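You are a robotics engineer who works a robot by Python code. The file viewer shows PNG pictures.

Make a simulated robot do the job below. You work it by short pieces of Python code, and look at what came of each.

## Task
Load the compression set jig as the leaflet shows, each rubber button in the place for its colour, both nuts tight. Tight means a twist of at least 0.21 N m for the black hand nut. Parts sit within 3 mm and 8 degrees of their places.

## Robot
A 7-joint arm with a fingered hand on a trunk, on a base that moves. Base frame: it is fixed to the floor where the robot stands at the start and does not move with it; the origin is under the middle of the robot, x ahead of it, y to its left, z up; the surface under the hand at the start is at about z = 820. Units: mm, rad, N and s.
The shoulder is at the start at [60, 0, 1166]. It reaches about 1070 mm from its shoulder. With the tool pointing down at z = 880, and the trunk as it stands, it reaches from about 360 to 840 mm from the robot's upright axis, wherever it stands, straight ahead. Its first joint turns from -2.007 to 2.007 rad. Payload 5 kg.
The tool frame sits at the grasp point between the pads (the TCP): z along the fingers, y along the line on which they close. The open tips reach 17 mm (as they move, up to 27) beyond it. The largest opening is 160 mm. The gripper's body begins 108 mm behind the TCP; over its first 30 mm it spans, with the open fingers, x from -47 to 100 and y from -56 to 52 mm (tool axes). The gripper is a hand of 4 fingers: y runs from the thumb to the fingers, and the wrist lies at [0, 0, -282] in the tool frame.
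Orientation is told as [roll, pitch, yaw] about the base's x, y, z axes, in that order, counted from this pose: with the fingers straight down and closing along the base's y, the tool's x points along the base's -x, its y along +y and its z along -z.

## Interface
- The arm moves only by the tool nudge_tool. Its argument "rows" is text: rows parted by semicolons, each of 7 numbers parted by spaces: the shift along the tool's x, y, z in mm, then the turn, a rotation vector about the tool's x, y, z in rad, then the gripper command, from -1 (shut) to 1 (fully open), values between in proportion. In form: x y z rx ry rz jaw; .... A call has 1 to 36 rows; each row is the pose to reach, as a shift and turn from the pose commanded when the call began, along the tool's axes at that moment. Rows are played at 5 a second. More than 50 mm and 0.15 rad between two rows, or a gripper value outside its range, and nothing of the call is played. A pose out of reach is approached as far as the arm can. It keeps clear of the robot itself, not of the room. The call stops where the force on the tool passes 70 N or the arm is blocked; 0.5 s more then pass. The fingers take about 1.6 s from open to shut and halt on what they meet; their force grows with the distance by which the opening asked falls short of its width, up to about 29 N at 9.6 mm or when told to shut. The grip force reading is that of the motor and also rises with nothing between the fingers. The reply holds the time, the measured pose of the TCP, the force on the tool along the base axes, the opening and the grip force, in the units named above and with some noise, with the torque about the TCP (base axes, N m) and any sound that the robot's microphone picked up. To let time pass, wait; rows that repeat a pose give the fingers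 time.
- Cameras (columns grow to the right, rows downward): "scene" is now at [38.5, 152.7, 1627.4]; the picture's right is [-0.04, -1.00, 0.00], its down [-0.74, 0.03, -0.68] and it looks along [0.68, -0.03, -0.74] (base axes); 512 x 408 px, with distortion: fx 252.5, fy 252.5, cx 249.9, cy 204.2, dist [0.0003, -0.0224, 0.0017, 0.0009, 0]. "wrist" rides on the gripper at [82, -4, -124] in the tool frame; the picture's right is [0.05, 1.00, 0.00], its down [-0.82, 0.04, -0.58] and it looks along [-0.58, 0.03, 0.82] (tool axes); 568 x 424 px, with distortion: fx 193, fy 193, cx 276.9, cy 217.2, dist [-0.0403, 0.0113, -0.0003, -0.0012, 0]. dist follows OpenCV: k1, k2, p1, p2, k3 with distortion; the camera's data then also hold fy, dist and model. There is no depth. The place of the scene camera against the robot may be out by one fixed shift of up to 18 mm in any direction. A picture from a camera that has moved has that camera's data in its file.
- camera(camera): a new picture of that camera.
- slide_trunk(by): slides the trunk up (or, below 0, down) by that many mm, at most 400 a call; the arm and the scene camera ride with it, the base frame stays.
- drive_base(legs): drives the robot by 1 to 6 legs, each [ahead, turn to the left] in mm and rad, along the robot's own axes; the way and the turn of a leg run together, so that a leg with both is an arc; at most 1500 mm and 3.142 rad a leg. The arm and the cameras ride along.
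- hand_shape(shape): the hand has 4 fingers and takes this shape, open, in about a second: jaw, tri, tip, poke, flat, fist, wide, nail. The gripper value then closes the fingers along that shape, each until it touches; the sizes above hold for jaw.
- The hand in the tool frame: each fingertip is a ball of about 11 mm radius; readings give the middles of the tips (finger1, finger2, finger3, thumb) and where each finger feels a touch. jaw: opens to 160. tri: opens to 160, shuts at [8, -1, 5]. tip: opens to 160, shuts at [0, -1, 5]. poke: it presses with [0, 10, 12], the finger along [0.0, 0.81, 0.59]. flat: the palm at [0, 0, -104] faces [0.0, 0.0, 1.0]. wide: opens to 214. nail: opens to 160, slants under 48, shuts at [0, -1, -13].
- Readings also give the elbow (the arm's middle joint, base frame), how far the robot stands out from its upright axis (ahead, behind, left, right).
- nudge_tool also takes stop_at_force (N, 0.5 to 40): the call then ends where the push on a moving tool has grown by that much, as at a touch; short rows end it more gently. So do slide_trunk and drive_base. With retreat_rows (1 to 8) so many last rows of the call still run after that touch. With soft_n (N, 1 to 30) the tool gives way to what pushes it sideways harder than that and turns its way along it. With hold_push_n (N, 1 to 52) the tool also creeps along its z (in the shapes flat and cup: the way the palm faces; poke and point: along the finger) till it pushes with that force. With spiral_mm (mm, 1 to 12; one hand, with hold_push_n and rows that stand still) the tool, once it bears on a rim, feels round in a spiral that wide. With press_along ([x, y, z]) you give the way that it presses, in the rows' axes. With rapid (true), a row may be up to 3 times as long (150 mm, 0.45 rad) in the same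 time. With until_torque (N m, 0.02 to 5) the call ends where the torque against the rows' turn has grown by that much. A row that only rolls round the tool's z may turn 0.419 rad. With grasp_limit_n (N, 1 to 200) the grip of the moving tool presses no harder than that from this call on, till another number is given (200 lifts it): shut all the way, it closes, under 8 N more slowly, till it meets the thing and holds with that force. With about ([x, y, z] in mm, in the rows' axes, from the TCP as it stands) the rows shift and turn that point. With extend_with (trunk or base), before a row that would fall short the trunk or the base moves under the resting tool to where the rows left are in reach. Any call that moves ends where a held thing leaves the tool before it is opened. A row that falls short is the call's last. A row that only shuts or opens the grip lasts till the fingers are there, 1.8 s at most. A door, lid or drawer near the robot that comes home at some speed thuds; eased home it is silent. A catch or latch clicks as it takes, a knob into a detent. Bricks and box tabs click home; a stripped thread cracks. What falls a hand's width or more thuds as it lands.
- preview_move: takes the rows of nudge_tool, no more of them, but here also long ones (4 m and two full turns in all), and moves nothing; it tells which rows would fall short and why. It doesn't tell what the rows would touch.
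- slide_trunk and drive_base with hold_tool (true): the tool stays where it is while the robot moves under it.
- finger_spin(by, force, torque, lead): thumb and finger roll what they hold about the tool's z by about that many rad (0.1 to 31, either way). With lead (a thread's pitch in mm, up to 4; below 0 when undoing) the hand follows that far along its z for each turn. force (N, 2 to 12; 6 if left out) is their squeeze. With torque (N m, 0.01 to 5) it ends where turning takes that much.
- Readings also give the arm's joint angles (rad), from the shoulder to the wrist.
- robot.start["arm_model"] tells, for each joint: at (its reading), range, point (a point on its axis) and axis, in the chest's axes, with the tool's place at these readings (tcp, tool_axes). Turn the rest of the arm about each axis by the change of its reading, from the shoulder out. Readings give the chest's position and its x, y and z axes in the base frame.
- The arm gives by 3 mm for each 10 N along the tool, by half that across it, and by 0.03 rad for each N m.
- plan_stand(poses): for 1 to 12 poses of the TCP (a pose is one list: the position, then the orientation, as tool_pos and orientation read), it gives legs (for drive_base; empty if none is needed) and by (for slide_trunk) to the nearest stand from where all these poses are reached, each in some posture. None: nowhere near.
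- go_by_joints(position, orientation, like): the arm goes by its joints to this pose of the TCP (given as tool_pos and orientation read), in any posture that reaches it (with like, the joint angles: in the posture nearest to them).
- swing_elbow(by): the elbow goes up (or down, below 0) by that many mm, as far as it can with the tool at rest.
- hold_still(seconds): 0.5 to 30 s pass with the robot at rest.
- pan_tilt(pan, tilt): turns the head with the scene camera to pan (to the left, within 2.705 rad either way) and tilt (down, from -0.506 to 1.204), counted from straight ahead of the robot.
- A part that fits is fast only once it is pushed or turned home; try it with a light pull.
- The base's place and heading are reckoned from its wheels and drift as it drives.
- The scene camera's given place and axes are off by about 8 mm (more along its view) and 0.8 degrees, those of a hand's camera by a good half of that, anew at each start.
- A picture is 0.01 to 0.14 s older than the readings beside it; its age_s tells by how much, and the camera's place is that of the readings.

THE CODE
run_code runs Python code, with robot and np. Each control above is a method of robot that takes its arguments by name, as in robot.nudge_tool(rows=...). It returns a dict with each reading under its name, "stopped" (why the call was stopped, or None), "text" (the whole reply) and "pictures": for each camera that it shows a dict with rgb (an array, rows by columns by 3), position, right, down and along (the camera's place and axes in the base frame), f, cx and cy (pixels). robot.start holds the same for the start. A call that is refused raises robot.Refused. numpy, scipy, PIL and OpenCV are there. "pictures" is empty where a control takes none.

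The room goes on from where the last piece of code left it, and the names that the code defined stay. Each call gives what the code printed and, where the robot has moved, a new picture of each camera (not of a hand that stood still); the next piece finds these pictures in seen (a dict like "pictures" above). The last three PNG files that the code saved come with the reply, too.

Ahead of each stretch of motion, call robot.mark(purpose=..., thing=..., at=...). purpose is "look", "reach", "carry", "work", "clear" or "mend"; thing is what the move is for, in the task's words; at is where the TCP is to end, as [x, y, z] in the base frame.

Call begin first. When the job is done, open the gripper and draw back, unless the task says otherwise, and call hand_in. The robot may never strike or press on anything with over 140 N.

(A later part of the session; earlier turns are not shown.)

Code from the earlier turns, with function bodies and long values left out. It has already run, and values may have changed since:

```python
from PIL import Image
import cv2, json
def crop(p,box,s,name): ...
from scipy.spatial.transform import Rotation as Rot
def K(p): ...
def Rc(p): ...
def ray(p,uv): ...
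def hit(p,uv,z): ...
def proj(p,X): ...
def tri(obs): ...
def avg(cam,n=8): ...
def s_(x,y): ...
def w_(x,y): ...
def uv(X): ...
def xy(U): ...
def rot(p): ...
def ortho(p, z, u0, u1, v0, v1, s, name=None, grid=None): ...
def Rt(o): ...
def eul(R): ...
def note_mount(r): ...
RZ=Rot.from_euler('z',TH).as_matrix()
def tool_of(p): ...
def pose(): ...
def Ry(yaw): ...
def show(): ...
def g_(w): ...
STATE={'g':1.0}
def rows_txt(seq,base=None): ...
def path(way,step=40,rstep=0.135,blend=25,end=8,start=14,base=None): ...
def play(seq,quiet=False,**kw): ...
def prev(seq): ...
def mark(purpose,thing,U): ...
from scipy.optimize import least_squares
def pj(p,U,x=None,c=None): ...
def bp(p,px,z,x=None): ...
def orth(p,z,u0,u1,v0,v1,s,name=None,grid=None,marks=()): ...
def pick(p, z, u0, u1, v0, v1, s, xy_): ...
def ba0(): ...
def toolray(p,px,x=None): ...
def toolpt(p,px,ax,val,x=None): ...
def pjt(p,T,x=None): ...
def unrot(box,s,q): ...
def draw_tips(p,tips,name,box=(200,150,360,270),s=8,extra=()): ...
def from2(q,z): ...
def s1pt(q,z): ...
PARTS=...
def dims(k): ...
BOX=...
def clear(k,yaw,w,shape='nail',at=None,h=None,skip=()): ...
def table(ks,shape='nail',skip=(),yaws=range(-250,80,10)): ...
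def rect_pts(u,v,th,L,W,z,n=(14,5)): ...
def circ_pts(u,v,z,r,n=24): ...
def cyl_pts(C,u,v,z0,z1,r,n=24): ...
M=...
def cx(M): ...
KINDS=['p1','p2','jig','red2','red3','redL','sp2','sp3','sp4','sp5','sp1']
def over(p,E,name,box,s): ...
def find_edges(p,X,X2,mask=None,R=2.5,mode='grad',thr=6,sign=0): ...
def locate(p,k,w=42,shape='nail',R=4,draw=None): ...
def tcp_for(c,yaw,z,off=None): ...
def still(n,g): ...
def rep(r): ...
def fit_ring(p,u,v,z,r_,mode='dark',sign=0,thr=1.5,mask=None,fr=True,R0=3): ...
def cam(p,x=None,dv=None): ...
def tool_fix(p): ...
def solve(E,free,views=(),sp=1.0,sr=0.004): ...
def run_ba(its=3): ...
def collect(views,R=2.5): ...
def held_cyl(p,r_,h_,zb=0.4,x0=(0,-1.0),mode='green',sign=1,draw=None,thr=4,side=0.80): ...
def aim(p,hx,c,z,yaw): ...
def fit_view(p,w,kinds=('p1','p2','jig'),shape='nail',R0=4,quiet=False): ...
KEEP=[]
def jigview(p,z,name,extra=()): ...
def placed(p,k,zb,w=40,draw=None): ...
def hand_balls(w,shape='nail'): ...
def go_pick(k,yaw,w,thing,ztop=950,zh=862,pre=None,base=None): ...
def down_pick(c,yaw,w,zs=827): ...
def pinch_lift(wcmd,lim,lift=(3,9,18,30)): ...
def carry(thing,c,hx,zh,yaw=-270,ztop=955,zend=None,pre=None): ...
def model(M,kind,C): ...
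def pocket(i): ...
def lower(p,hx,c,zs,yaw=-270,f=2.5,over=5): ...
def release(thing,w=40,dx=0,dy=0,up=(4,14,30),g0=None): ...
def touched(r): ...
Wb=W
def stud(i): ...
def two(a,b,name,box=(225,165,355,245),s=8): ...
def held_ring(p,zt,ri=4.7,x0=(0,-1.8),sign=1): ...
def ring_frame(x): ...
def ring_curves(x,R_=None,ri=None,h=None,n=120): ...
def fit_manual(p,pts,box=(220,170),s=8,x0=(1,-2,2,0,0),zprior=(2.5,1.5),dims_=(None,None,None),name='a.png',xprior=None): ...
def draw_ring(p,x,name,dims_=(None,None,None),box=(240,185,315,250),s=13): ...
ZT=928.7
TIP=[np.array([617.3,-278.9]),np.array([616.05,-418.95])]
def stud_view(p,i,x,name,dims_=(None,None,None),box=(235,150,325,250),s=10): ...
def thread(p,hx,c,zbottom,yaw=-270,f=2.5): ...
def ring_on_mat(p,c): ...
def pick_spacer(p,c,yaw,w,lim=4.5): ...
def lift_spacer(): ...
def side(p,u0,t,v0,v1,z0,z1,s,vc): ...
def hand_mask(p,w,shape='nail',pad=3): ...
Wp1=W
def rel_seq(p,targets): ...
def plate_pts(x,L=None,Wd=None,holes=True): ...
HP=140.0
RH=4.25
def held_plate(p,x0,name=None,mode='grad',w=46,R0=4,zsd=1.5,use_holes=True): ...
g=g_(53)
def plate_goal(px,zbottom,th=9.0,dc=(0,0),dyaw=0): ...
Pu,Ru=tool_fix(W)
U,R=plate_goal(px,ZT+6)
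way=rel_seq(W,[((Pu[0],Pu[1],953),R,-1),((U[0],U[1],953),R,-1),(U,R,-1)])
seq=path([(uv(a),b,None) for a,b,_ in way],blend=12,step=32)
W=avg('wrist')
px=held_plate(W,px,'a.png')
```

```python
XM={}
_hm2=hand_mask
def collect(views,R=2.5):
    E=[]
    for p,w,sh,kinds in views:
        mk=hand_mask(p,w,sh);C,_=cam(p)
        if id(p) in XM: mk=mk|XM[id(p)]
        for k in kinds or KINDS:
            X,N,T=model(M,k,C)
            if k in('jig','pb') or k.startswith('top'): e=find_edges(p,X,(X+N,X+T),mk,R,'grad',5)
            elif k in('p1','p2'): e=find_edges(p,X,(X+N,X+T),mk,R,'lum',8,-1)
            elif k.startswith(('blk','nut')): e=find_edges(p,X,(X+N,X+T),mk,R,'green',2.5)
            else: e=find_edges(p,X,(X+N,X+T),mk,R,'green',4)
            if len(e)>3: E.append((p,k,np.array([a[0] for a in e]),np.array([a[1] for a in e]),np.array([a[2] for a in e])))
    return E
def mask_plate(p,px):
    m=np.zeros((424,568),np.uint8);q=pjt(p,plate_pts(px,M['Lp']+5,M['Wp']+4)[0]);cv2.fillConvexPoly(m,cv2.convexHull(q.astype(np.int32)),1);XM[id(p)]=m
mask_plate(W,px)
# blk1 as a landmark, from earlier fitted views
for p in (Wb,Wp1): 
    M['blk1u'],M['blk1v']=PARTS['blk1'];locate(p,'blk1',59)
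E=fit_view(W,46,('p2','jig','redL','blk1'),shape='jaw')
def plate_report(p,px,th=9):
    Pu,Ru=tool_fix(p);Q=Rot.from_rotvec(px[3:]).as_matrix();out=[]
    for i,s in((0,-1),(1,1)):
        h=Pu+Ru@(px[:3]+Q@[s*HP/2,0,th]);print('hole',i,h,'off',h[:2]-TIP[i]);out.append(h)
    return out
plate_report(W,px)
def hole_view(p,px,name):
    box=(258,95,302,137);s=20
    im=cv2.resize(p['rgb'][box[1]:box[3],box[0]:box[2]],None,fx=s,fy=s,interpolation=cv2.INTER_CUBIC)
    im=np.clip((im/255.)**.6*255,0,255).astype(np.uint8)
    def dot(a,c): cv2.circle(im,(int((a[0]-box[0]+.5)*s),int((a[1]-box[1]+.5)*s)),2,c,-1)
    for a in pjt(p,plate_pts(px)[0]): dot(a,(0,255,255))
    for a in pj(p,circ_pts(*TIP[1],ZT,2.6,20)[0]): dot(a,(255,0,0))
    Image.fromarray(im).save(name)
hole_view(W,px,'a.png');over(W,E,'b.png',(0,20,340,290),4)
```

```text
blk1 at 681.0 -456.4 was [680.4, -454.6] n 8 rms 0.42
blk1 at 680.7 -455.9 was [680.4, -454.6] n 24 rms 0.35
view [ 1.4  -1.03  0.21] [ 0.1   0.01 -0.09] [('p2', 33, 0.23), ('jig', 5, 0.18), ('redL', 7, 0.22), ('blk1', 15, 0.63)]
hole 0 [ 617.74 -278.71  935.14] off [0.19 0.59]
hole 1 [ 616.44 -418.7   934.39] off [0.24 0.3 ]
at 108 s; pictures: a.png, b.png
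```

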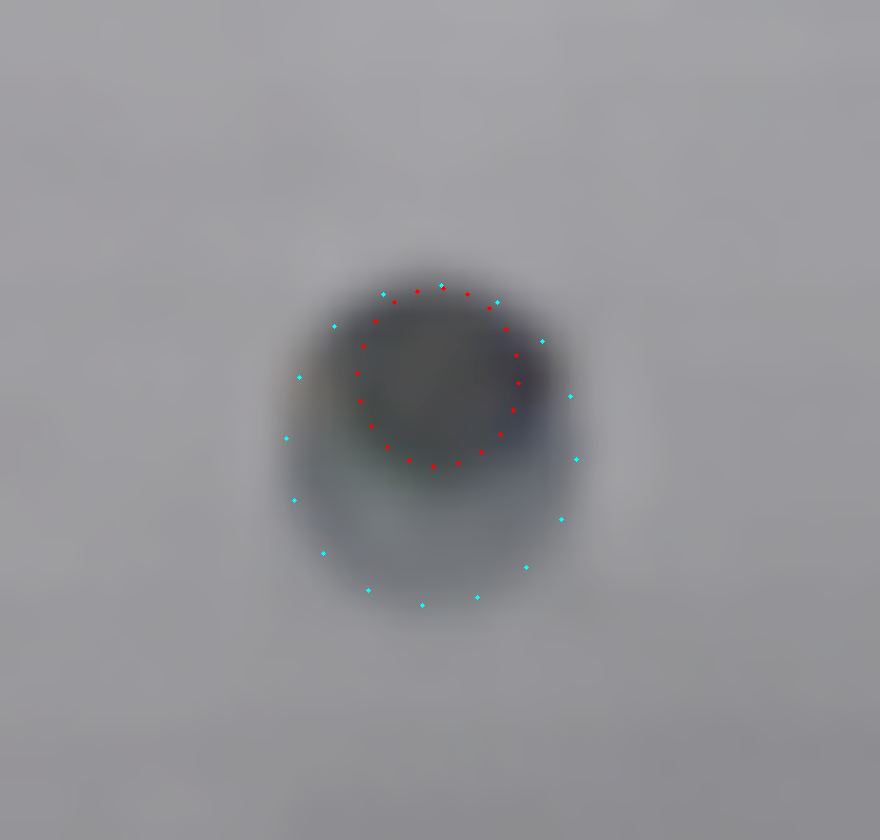

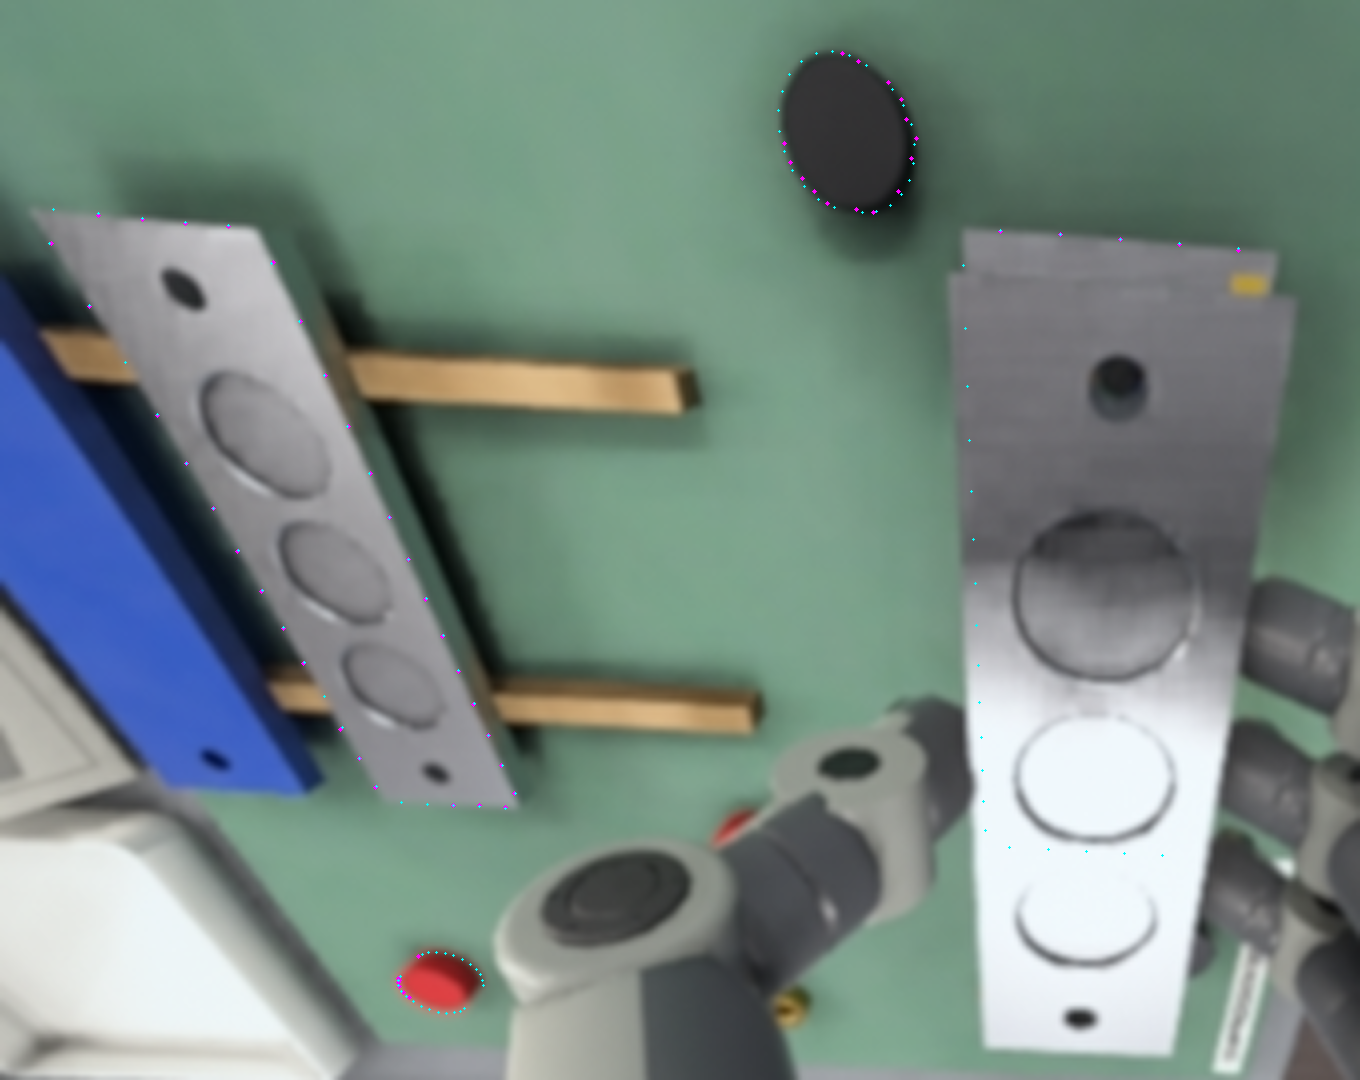

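```python
def lower_plate(p,px,zrest,th=9,f=6,dc=(0,0),dyaw=0):
    Pu,Ru=tool_fix(p);U,R=plate_goal(px,ZT,th,dc,dyaw);z0=U[2];ze=plate_goal(px,zrest,th)[0][2]
    zs=[z0+3.5,z0+1,z0-1,z0-3,z0-6]+list(np.arange(z0-11,ze+3,-5))+[ze+1.5,ze-.5,ze-2.5,ze-4.5]
    print('shift',U-Pu)
    r=play(rel_seq(p,[((U[0],U[1],z),R,-1) for z in zs]),stop_at_force=f);q=avg('wrist');KEEP.append(q);return r,q
r,W=lower_plate(W,px,864.8)
px2=held_plate(W,px)
crop(W,(100,40,460,340),3.4,'a.png')
```

```text
shift [-0.31 -0.4  -6.09]
rows 19 t 112.3 stopped stopped in row 17: the force on the tool changed by as much as was asked; the commanded pose now lies on the row's line, as far along as the tool got F [-1.6, -0.1, -4.8] T [-0.01, 0.02, -0.04] open 42.9 ff 18.5
  tips [[30.1, 28.8, 6.2], [0.2, 27.4, 5.9], [-30.0, 28.0, 5.9], [0.1, -37.6, 4.6]] q [-0.808, 0.545, -0.831, 2.389, 0.682, 0.599, 2.269]
  > touch: [[30.1, 21.0, 4.8], [0.1, 19.3, 5.1], [-30.1, 20.4, 4.6], [0.4, -27.4, 3.7]]
  > joints allow a turn about the tool's z of: [1.745, -6.283]
  > stopped in row 17: the force on the tool changed by as much as was asked; the commanded pose now lies on the row's line, as far along as the tool got
TCP uvz [ 611.39 -349.89  876.46] rpy deg [-0.06  1.   90.  ]
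plate top centre in tool [ 0.62 -3.76 -1.09] rot deg [-0.83 -0.4   0.47] n 68 rms 0.26 sd [0.07 0.06 0.16 0.53 0.12 0.04]
at 112 s; pictures: scene, wrist, a.png
```

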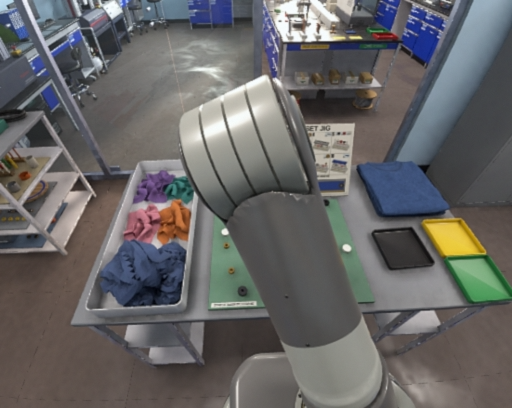

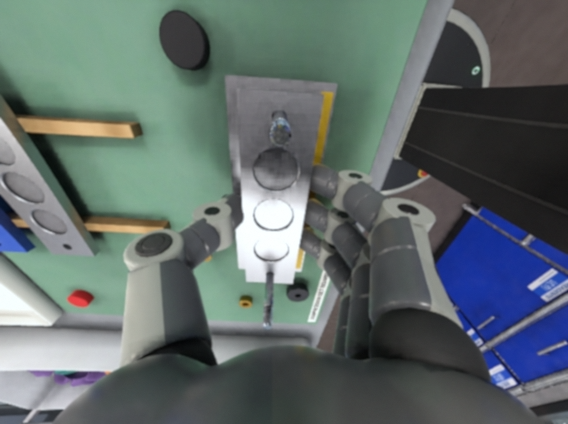

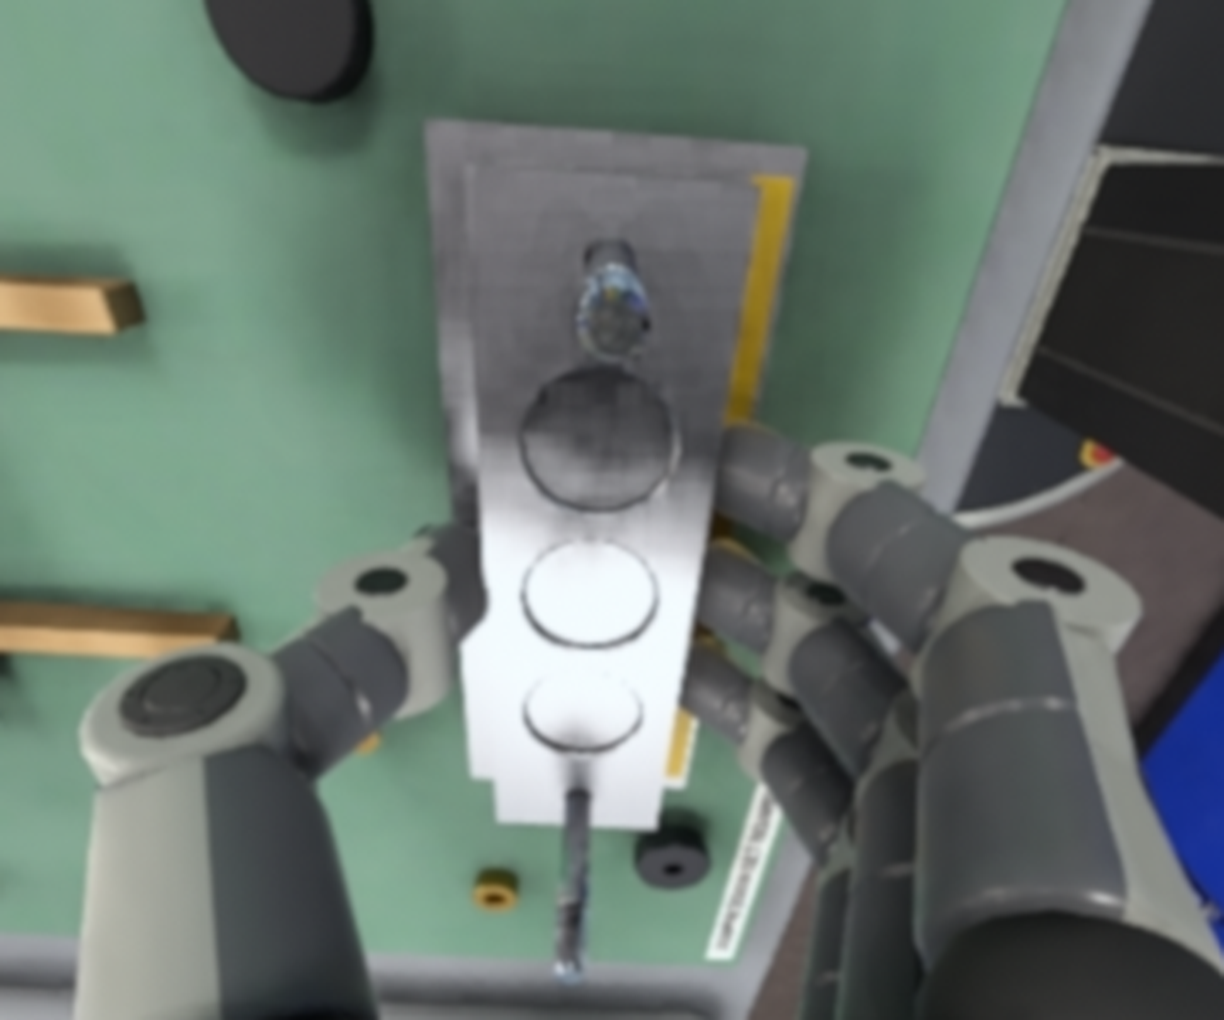

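```python
def put_plate(thing,dz,w=62,up=(6,20,45,80)):
    r=rep(robot.nudge_tool(rows='; '.join('0 0 %.2f 0 0 0 -1'%d for d in(dz*.6,dz))))
    P=uv(pose()[0]);mark('clear',thing,(P[0],P[1],P[2]+up[-1]));g=g_(w)
    rep(robot.nudge_tool(rows='; '.join('0 0 %.1f 0 0 0 %.3f'%(-z,g) for z in(0,)+tuple(up))));STATE['g']=g
    q=avg('wrist');KEEP.append(q);return q
W=put_plate('grey plate',3.0)
BOX.pop('p1')
crop(rot(W),(150,120,430,400),4,'a.png')
table(['whiteL','white3','red2','redL','blk1','blk2'],yaws=range(-340,-60,10))
```

```text
t 112.9 stopped None F [-0.5, 2.2, 3.0] T [0.08, 0.32, 0.03] open 43.3 ff 18.3
  tips [[30.1, 28.8, 6.2], [0.2, 27.4, 5.9], [-30.0, 28.0, 5.9], [0.1, -37.6, 4.6]]
  > touch: [[30.1, 20.1, 5.1], [-1.7, 22.1, 7.7], [-32.9, 22.7, 10.7], [0.0, -28.3, 3.8]]
TCP uvz [ 611.54 -347.66  876.22] rpy deg [ 0.06  0.82 90.11]
t 115.6 stopped None F [0.5, 0.1, 0.1] T [0.03, 0.01, -0.03] open 62.0 ff 0.0
  tips [[30.3, 40.7, 5.8], [-0.4, 42.0, 6.2], [-30.3, 41.3, 5.4], [0.0, -43.9, 4.4]]
TCP uvz [ 611.36 -348.85  953.76] rpy deg [ 0.02  0.72 90.06]
      -340 -330 -320 -310 -300 -290 -280 -270 -260 -250 -240 -230 -220 -210 -200 -190 -180 -170 -160 -150 -140 -130 -120 -110 -100  -90  -80  -70
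whiteL -15  -15  -14   -9    6    2   -4   -5   -5   -3   -3  -12  -11   -1  -12  -12  -10   -3  -12   -8   -0    5  -11  -12   -4   -7  -12   -7
white3  -6  -12   -9   -9    4   -6   -9   -1   17    9   -7  -14  -14  -14  -14  -14  -14  -14  -14  -14  -14  -14  -14   -1   19    1  -12  -12
red2    -8   -8   -9    6   -8   -9   -3  -14  -14  -14  -14  -14  -14   -7   -6   -8   -9   -8  -12  -13  -13  -13  -13  -13  -13  -13   -5   -6
redL   -14  -12   -9    2  -11  -12   -3   -7  -12   -7    3    0  -11   -5  -13  -13  -12  -13  -13  -12  -12  -12  -12  -12  -12  -12  -12  -12
blk1   -14  -14  -15  -15  -19  -15  -13  -13   -3    7   -5   -4    2   -2   -6   -3  -12   -9   -9  -15  -15  -15  -19  -15   -9    1  -12  -11
blk2   -12  -12  -12   -3    5    7   -2    1  -12  -12    1  -12  -12    5    1    1    4    1    1    6    7  -12  -12   -0  -12  -12    3    0
at 116 s; pictures: scene, wrist, a.png
```

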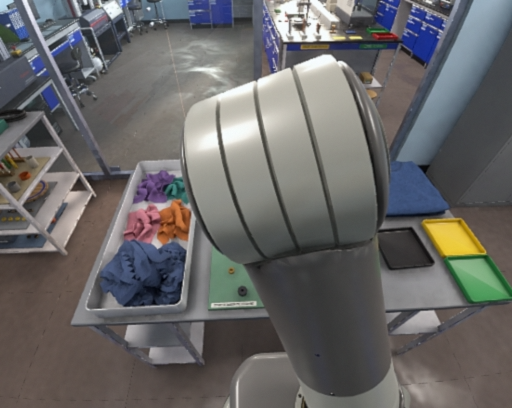

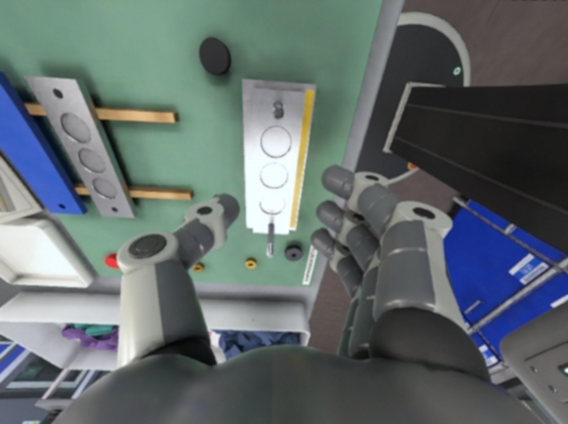

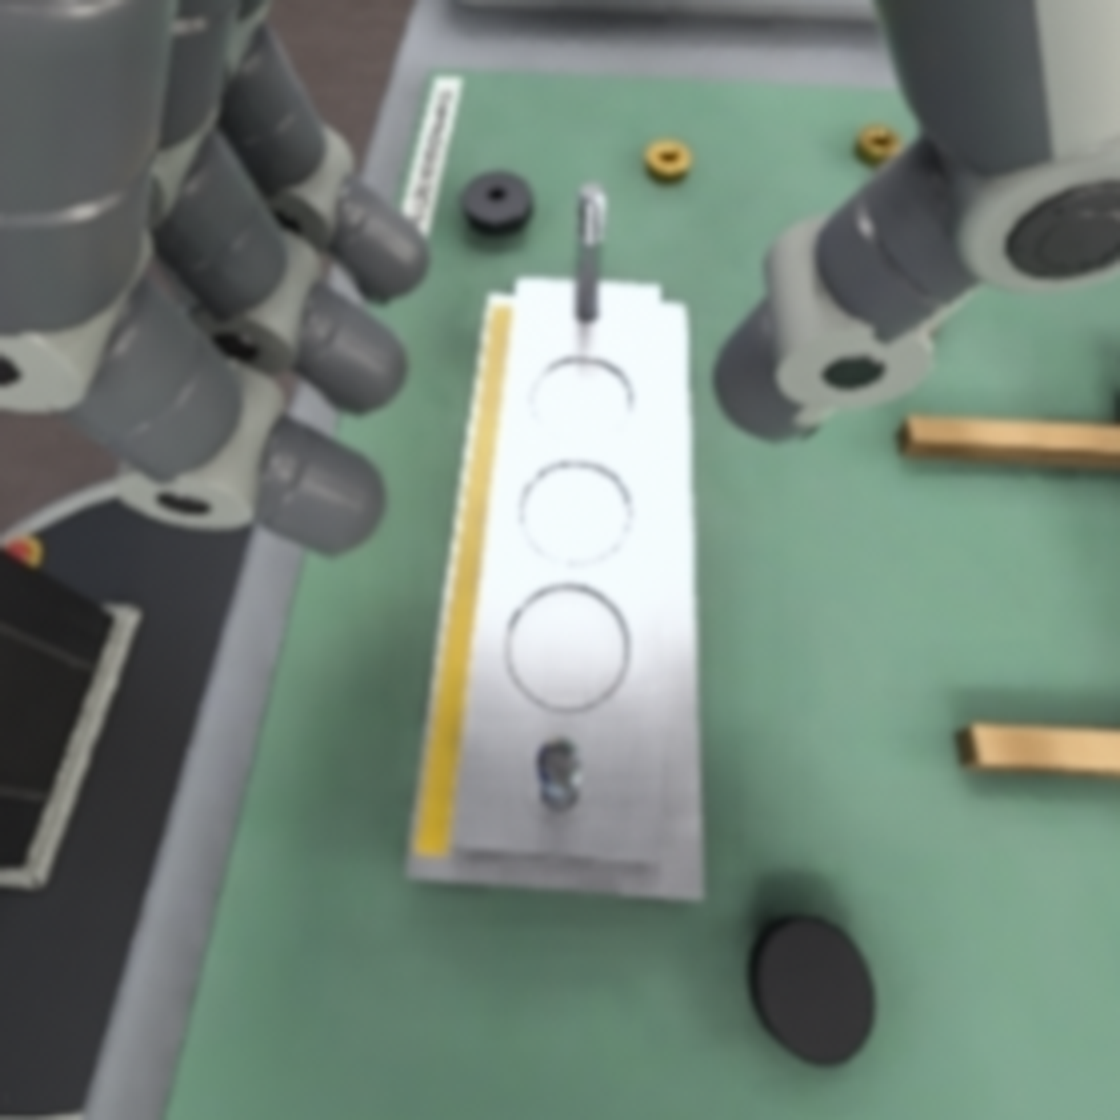

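```python
BOX['bat1']=(731,952,-306,-296,12.5);BOX['bat2']=(731,952,-405,-395,12.5);BOX['p2']=(816.5,865,-432.5,-266,21.5);BOX['pb']=(891,940,-434,-267,22);BOX['jig']=(581,653,-439,-259,23.5)
BOX['stack']=(593,641,-433,-266,62)
PARTS['blk1']=[680.8,-456.0]
fit_view(W,62,('p2','jig','blk1'),shape='jaw')
for z in(872,874,876):
    print(z,[fit_ring(W,*pocket(i),z-.5,15.2) for i in range(3)])
jigview(W,874,'a.png')
def fine(k,y0,y1,skip=()):
    print(k,[(y,round(clear(k,y,2*dims(k)[0]+11,skip=skip)[0]),clear(k,y,2*dims(k)[0]+11,skip=skip)[1]) for y in range(y0,y1,3)])
fine('white3',-268,-248);fine('red2',-319,-298);fine('redL',-244,-226);fine('blk1',-259,-240,('white3',));fine('blk2',-304,-280,('white3',))
```

```text
view [ 1.08  0.32 -0.01] [0.   0.08 0.07] [('p2', 34, 0.33), ('jig', 21, 0.24), ('blk1', 24, 0.48)]
872 [(array([ 617.44, -312.02,   15.39]), 23, 0.14), (array([ 617.14, -348.8 ,   15.3 ]), 36, 0.15), (array([ 616.7 , -385.84,   15.48]), 36, 0.07)]
874 [(array([ 617.46, -313.17,   15.25]), 23, 0.15), (array([ 617.14, -349.62,   15.16]), 36, 0.15), (array([ 616.71, -386.31,   15.33]), 36, 0.07)]
876 [(array([ 617.45, -314.35,   15.1 ]), 23, 0.15), (array([ 617.14, -350.44,   15.01]), 36, 0.15), (array([ 616.72, -386.77,   15.18]), 36, 0.07)]
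white3 [(-268, 3, 'sp5'), (-265, 8, 'sp5'), (-262, 13, 'sp5'), (-259, 19, 'sp5'), (-256, 20, 'btray'), (-253, 14, 'btray'), (-250, 9, 'btray')]
red2 [(-319, -9, 'sp2'), (-316, -6, 'sp2'), (-313, 0, 'sp2'), (-310, 6, 'sp2'), (-307, 4, 'sp2'), (-304, -2, 'sp2'), (-301, -7, 'sp2')]
redL [(-244, 1, 'wtray'), (-241, 3, 'wtray'), (-238, 4, 'wtray'), (-235, 6, 'wtray'), (-232, 4, 'p2'), (-229, 0, 'p2')]
blk1 [(-259, -8, 'stack'), (-256, -4, 'stack'), (-253, 1, 'stack'), (-250, 5, 'stack'), (-247, 3, 'sp5'), (-244, -1, 'sp5'), (-241, -4, 'sp5')]
blk2 [(-304, -1, 'blk1'), (-301, 2, 'blk1'), (-298, 6, 'blk1'), (-295, 12, 'blk1'), (-292, 11, 'blk1'), (-289, 5, 'blk1'), (-286, 1, 'blk1'), (-283, -2, 'blk1')]
at 116 s; pictures: a.png
```

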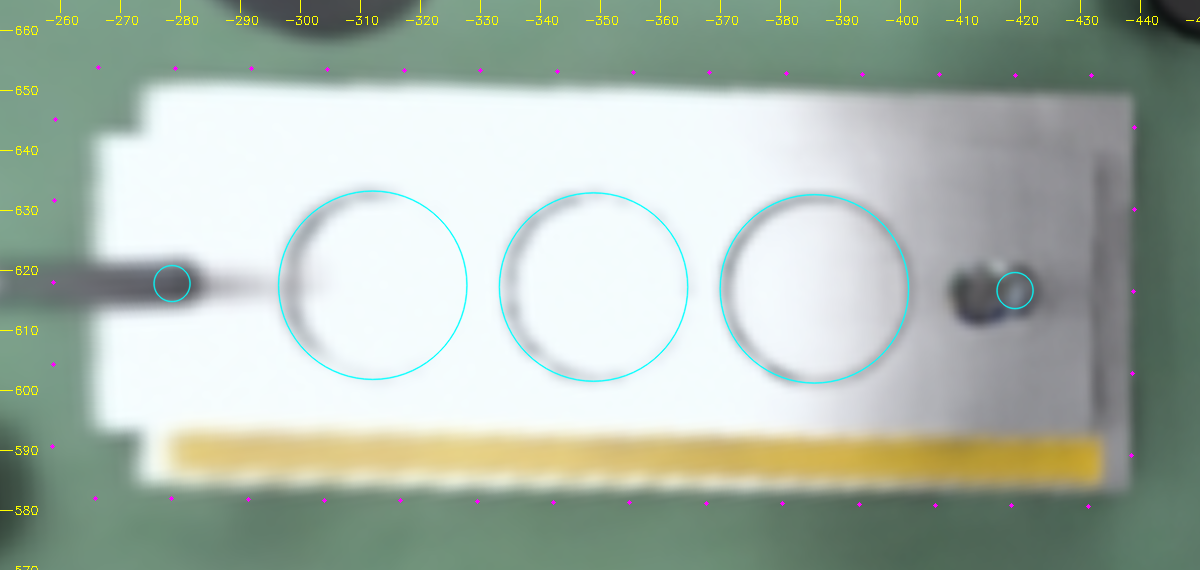

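```python
ZL=872.7
mark('reach','white rubber button',(714,-573,831))
r=rep(robot.hand_shape(shape='nail'));STATE['g']=1.0
def go_pick(k,yaw,w,thing,ztop=950,zh=862,pre=None,step=40):
    P,R=pose();U=uv(P);c=PARTS[k];t=tcp_for(c,yaw,zh)
    mark('reach',thing,(t[0],t[1],831))
    way=[((U[0],U[1],ztop),R,None)] if U[2]<ztop-5 else []
    way+=(pre or [])+[((t[0],t[1],ztop),Ry(yaw),w),(t,Ry(yaw),w)]
    seq=path(way,blend=15,step=step); r=play(seq)
    p=avg('wrist');KEEP.append(p);M[k+'u'],M[k+'v']=c;return p
W=go_pick('white3',-258,42,'white rubber button',ztop=955,step=32)
c=locate(W,'white3',draw='a.png')
```

```text
t 116.5 stopped None F [0.2, -0.3, 1.5] T [-0.03, -0.03, -0.01] open 159.9 ff 0.1
  tips [[29.5, 122.0, -13.3], [0.0, 89.2, 6.9], [-29.9, 119.3, -9.7], [-0.2, -89.7, 5.3]]
TCP uvz [ 611.3  -348.53  953.6 ] rpy deg [ 0.15  0.77 90.08]
rows 12 t 119.4 stopped None F [-0.1, 0.8, 0.3] T [-0.01, -0.04, 0.0] open 45.6 ff 4.7
  tips [[29.9, 125.3, -15.1], [0.8, 31.1, -12.2], [-30.2, 120.9, -11.6], [0.7, -36.3, -10.4]] q [-0.15, 0.792, -0.724, 1.927, 0.562, 0.85, 1.66]
  > joints allow a turn about the tool's z of: [2.269, -5.934]
TCP uvz [ 712.31 -574.    862.43] rpy deg [  0.16  -0.03 101.77]
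white3 at 712.9 -574.8 was [713.8, -573.5] n 24 rms 0.78
at 119 s; pictures: scene, wrist, a.png
```

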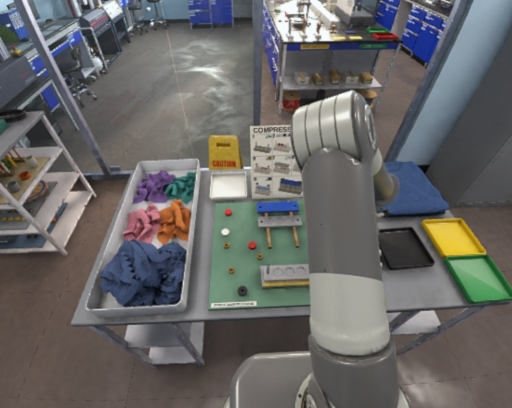

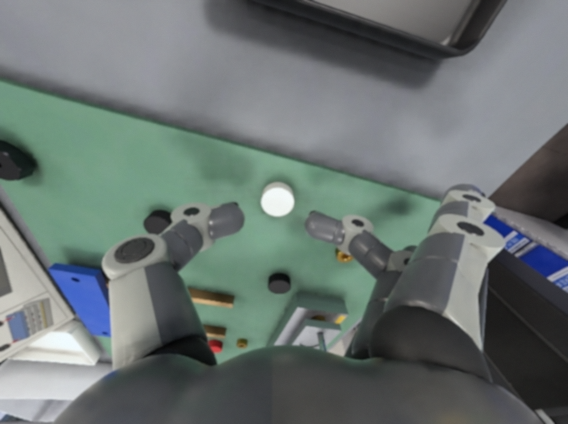

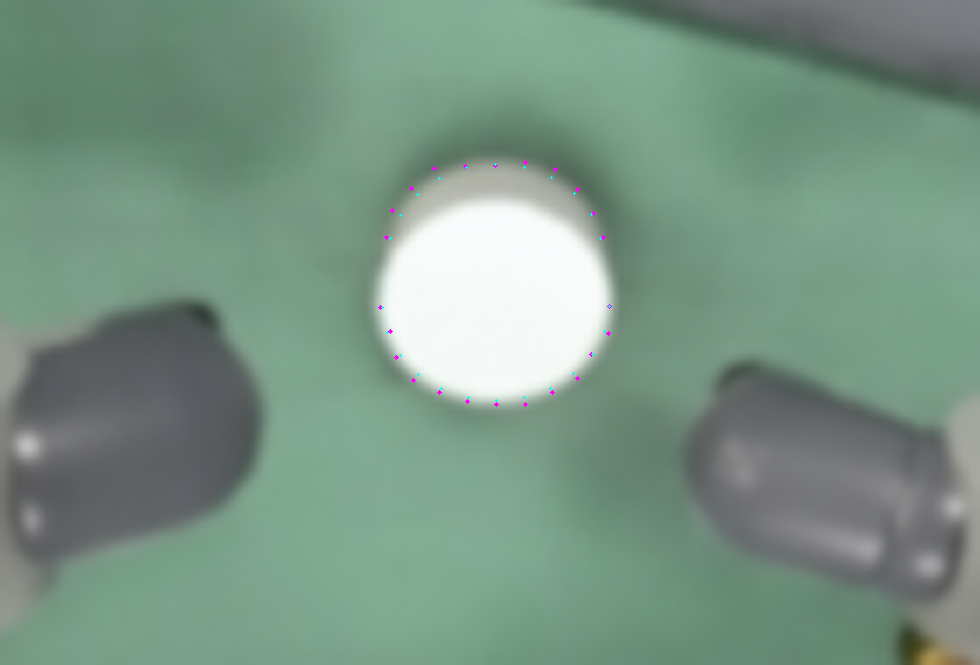

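```python
def pick_button(c,yaw,w=39):
    r=down_pick(c,yaw,w)
    assert r['stopped'] and uv(pose()[0])[2]<834.5,'no touch at the mat'
    r=pinch_lift(0,5)
    assert 20<r['opening']<28,'grip'
    q=avg('wrist');KEEP.append(q);return q
W=pick_button(c,-258)
hx=held_cyl(W,M['rb']+.5,M['hb']+.5,zb=0.6,mode='green',draw='a.png')
PARTS.pop('white3')
W=carry('white rubber button',pocket(0),hx,ZL+16)
fit_view(W,28,('p2','jig'),R0=5)
print([fit_ring(W,*pocket(i),ZL-.5,15.2) for i in (1,2)],pocket(1),pocket(2))
Pu,Ru=tool_fix(W);print('button',Pu+Ru@hx,'pocket',pocket(0))
jigview(W,ZL,'b.png')
```

```text
rows 7 t 121.6 stopped stopped in row 7: the force on the tool changed by as much as was asked; the commanded pose now lies on the row's line, as far along as the tool got F [0.2, -0.7, 1.4] T [0.0, 0.04, 0.01] open 38.6 ff 0.1
  tips [[29.2, 123.7, -13.8], [0.6, 29.9, -12.2], [-29.6, 123.8, -14.6], [-0.2, -33.6, -13.6]] q [-0.11, 0.841, -0.672, 1.923, 0.639, 0.784, 1.621]
  > touch: [-, [-2.1, 23.9, -0.6], -, -]
  > joints allow a turn about the tool's z of: [1.92, -5.934]
  > stopped in row 7: the force on the tool changed by as much as was asked; the commanded pose now lies on the row's line, as far along as the tool got
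TCP uvz [ 711.95 -574.44  830.61] rpy deg [ -0.36   0.1  102.18]
t 123.7 stopped None F [0.0, 0.4, 0.4] T [-0.02, -0.01, 0.01] open 24.3 ff 4.7
  tips [[30.6, 103.4, -0.1], [0.4, 21.3, -11.6], [-30.3, 105.2, 0.5], [0.0, -26.7, -14.5]]
  > touch: [-, [-0.9, 12.6, -12.2], -, [-0.1, -15.6, -13.3]]
TCP uvz [ 710.04 -574.98  862.27] rpy deg [ -0.42   0.19 102.21]
held at tool [-0.3  -1.23  0.6 ] n 22 rms 0.43 mean 0.28
rows 13 t 126.8 stopped None F [-1.8, 0.0, -1.5] T [-0.01, 0.02, 0.01] open 24.2 ff 4.7
  tips [[30.1, 100.0, 2.5], [0.4, 21.3, -11.6], [-29.5, 101.1, 2.0], [0.0, -26.7, -14.5]] q [-0.935, 0.553, -0.89, 2.354, 0.658, 0.679, 2.34]
  > touch: [-, [-0.7, 13.1, -11.3], -, [-0.5, -16.5, -12.3]]
  > joints allow a turn about the tool's z of: [1.571, -6.283]
TCP uvz [ 618.95 -312.36  888.68] rpy deg [ 0.37 -0.06 89.9 ]
view [2.02 0.57 0.64] [0.07 0.18 0.03] [('p2', 19, 0.12), ('jig', 13, 0.25)]
[(array([ 617.22, -349.  ,   15.09]), 34, 0.51), (array([ 617.11, -386.05,   14.84]), 36, 0.32)] [ 617.15 -349.18] [ 616.84 -386.08]
button [ 622.19 -311.49  888.71] pocket [ 617.46 -312.28]
at 127 s; pictures: scene, wrist, a.png, b.png
```

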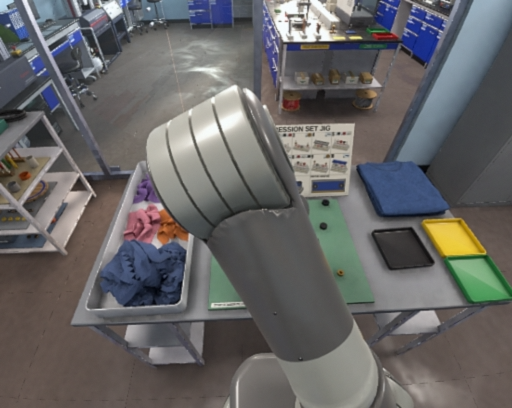

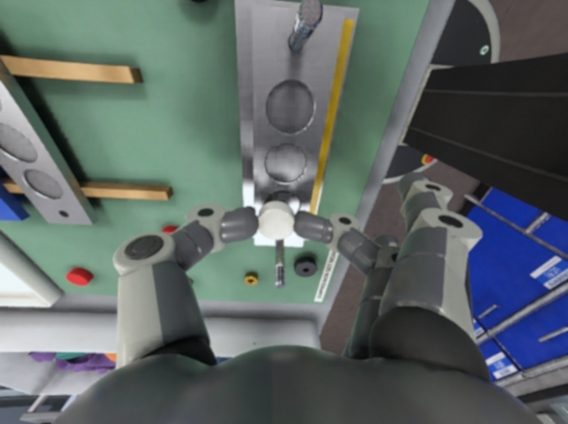

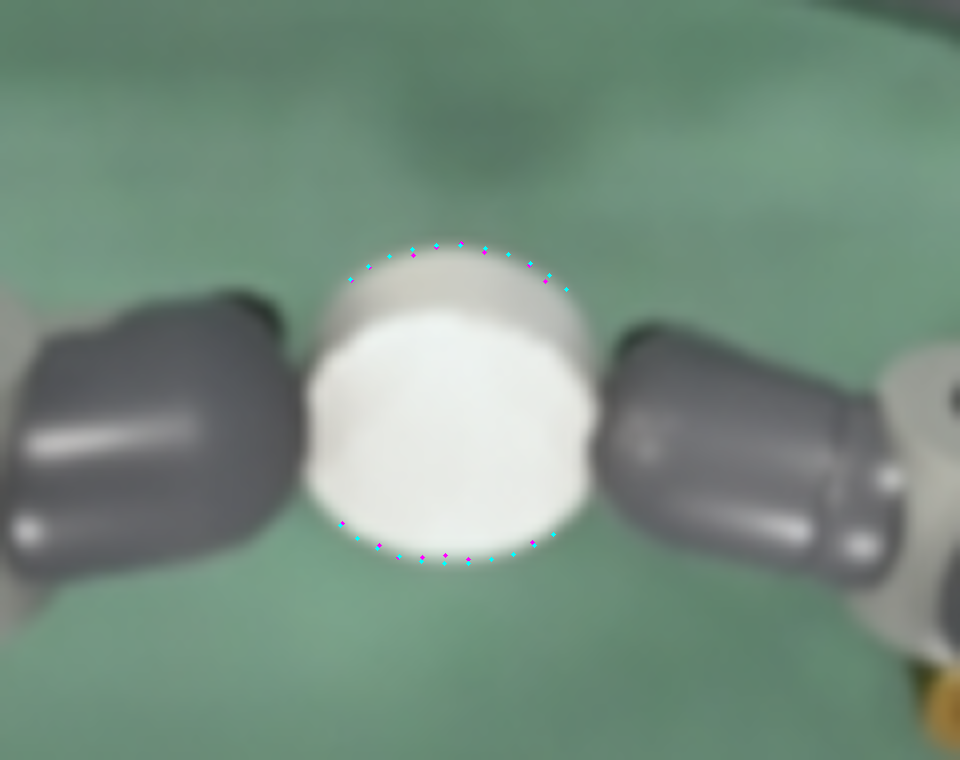

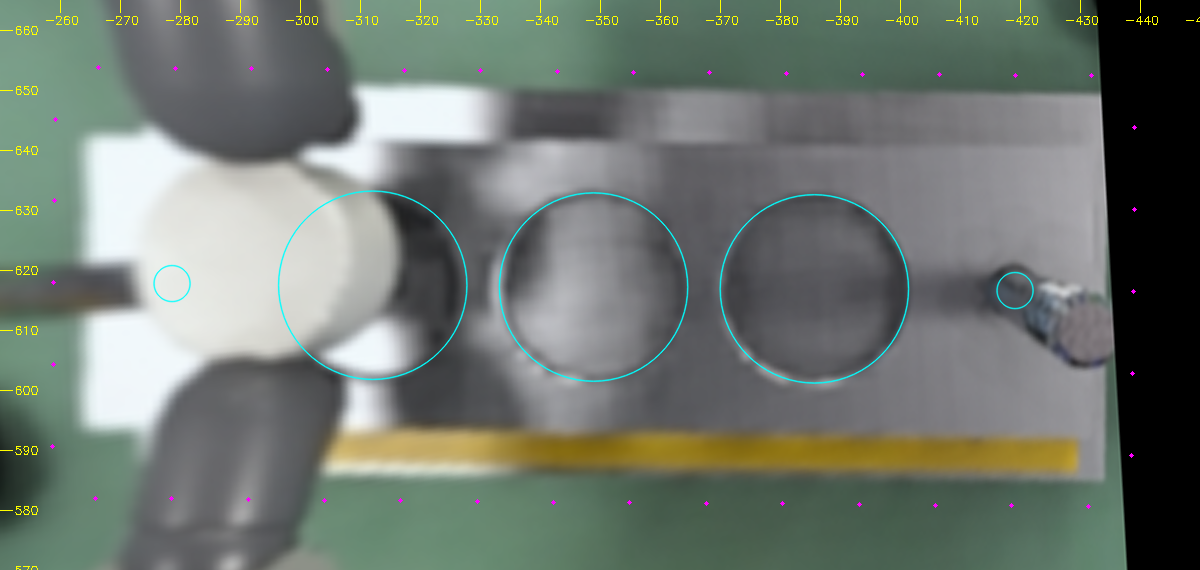

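```python
def place_button(p,hx,i,zl,thing,marks=('p2','jig')):
    q=lower(p,hx,pocket(i),zl)
    fit_view(q,28,marks,R0=5)
    Pu,Ru=tool_fix(q);b=Pu+Ru@hx;e=Ru.T@np.r_[pocket(i)-b[:2],0];print('button',b,'pocket',pocket(i),'tool-frame error',e)
    assert np.hypot(*e[:2])<2 and b[2]<zl+4,'check'
    q2=release(thing,dx=e[0]*(abs(e[0])>.5),dy=e[1]*(abs(e[1])>.5))
    fit_view(q2,40,marks,R0=5)
    crop(rot(q2),(210,130,370,310),6,'a.png')
    orth(q2,zl+M['hb']-1.5,585,650,-410,-290,9,'b.png',10,[(*pocket(i),14.1) for i in range(3)])
    return q2
W=place_button(W,hx,0,ZL,'white rubber button')
```

```text
shift [ -4.74  -0.79 -16.62]
rows 6 t 128.3 stopped stopped in row 5: the force on the tool changed by as much as was asked; the commanded pose now lies on the row's line, as far along as the tool got F [-0.3, -0.3, 1.0] T [-0.02, -0.01, 0.01] open 24.8 ff 5.1
  tips [[30.1, 100.0, 2.5], [0.4, 21.3, -11.6], [-29.5, 101.1, 2.0], [-0.3, -26.1, -13.4]] q [-0.892, 0.56, -0.833, 2.377, 0.724, 0.62, 2.311]
  > touch: [-, [-0.5, 15.0, -9.5], -, [0.9, -18.2, -11.1]]
  > joints allow a turn about the tool's z of: [1.571, -6.283]
  > stopped in row 5: the force on the tool changed by as much as was asked; the commanded pose now lies on the row's line, as far along as the tool got
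TCP uvz [ 613.52 -313.56  873.87] rpy deg [-0.2  -0.08 89.99]
view [2.13 0.97 0.49] [ 0.07 -0.06  0.02] [('p2', 16, 0.12), ('jig', 12, 0.26)]
button [ 616.89 -312.29  873.76] pocket [ 617.46 -312.28] tool-frame error [-0.01 -0.57  0.  ]
t 131.0 stopped None F [-0.3, -0.1, -0.5] T [-0.01, 0.0, 0.01] open 40.1 ff 0.0
  tips [[30.1, 122.2, -13.5], [0.3, 31.1, -11.7], [-29.5, 123.4, -13.3], [-0.3, -32.7, -14.4]]
TCP uvz [ 614.29 -312.43  903.95] rpy deg [-0.31 -0.07 89.9 ]
view [1.18 0.42 0.51] [0.04 0.03 0.12] [('p2', 21, 0.18), ('jig', 17, 0.2)]
at 131 s; pictures: scene, wrist, a.png, b.png
```

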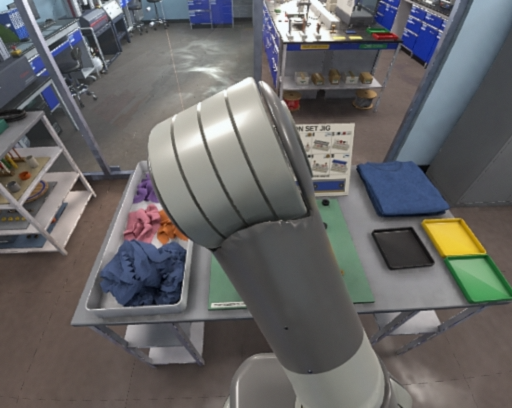

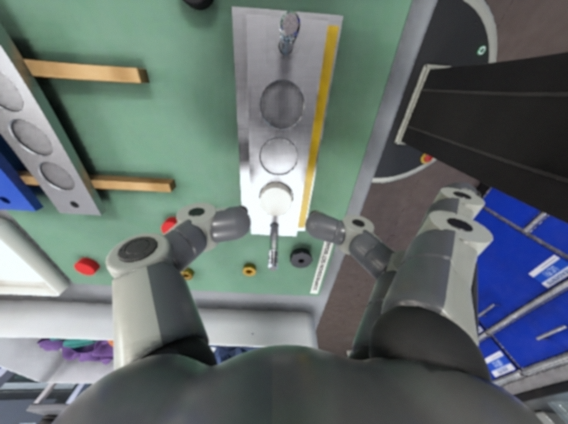

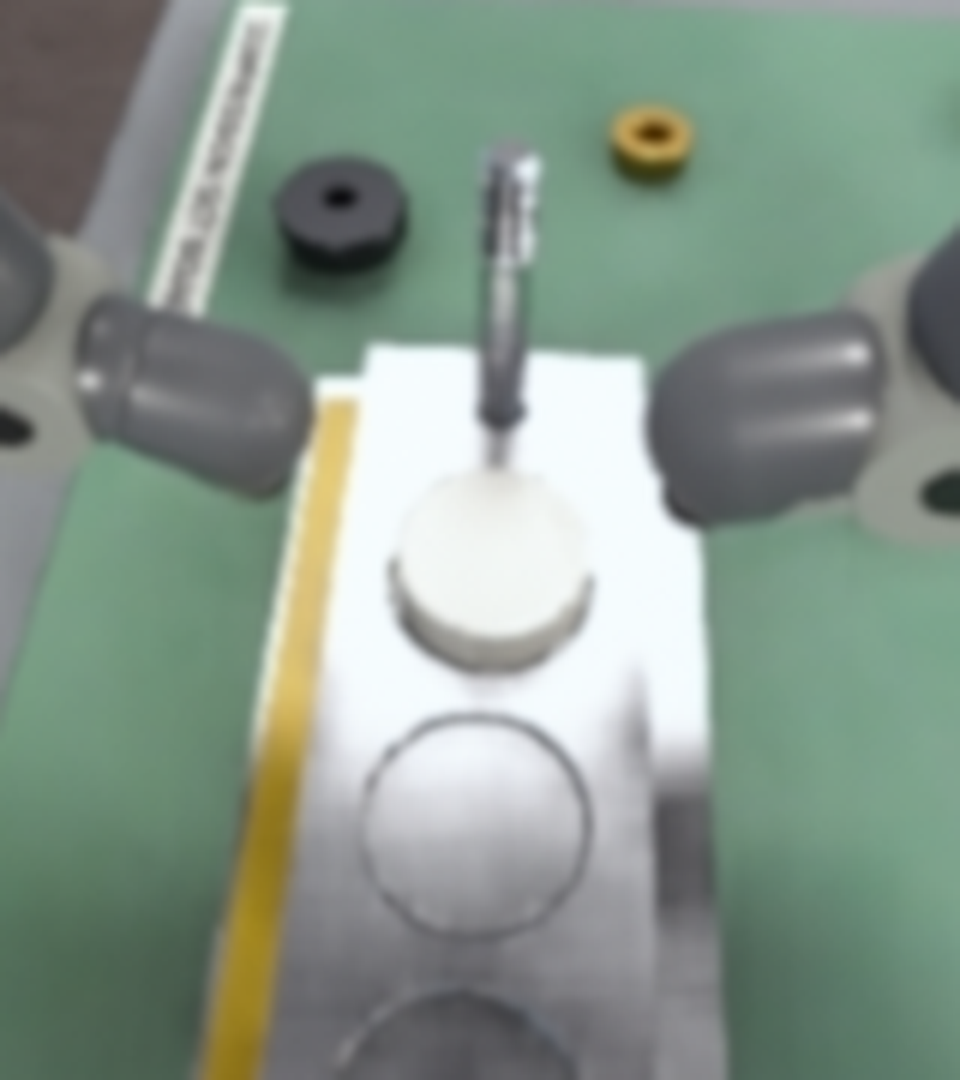

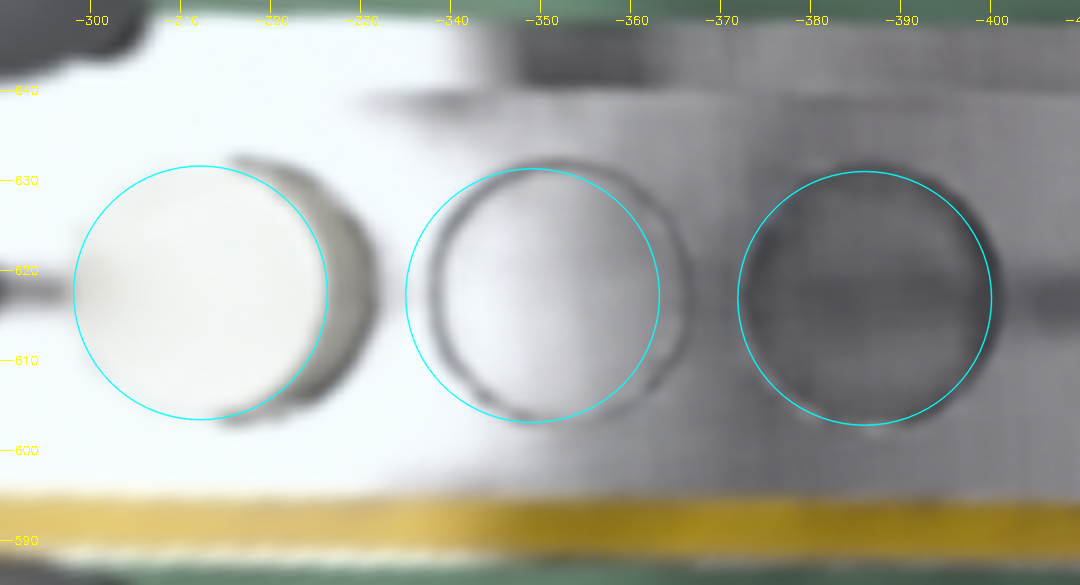

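```python
PARTS['red2']=[746.8,-238.5];PARTS['sp2']=[652.7,-163.0];PARTS['sp4']=[699.2,-262.2];PARTS['sp3']=[751.8,-144];PARTS['redL']=[908.4,-151]
fine('red2',-313,-304)
t=tcp_for(PARTS['red2'],-309,862);prev(path([((t[0],t[1],950),Ry(-309),None),(t,Ry(-309),None)]))
W=go_pick('red2',-309,39,'red rubber button')
c=locate(W,'red2',39,draw='a.png');M['sp2u'],M['sp2v']=PARTS['sp2'];locate(W,'sp4',39)
```

```text
red2 [(-313, -1, 'sp2'), (-310, 5, 'sp2'), (-307, 4, 'sp2')]
every row is in reach
fingertips at the last pose, as now bent (base frame): [[642.0, 150.0, 875.0], [737.0, 165.0, 874.0], [651.0, 210.0, 876.0], [801.0, 154.0, 876.0]]
rows 10 t 133.4 stopped None F [0.3, -1.7, 0.2] T [0.01, -0.03, 0.01] open 39.4 ff 0.0
  tips [[30.1, 122.2, -13.5], [-0.1, 30.1, -11.5], [-29.5, 123.4, -13.3], [-0.3, -32.7, -14.4]] q [-1.119, 1.127, -1.178, 1.932, 0.899, 1.264, 2.822]
  > joints allow a turn about the tool's z of: [0.524, -6.283]
TCP uvz [ 746.4  -236.89  860.99] rpy deg [-0.1  -0.15 50.83]
red2 at 745.2 -238.6 was [746.8, -238.5] n 24 rms 0.29
sp4 at 697.7 -260.8 was [699.2, -262.2] n 16 rms 0.51
at 133 s; pictures: scene, wrist, a.png
```

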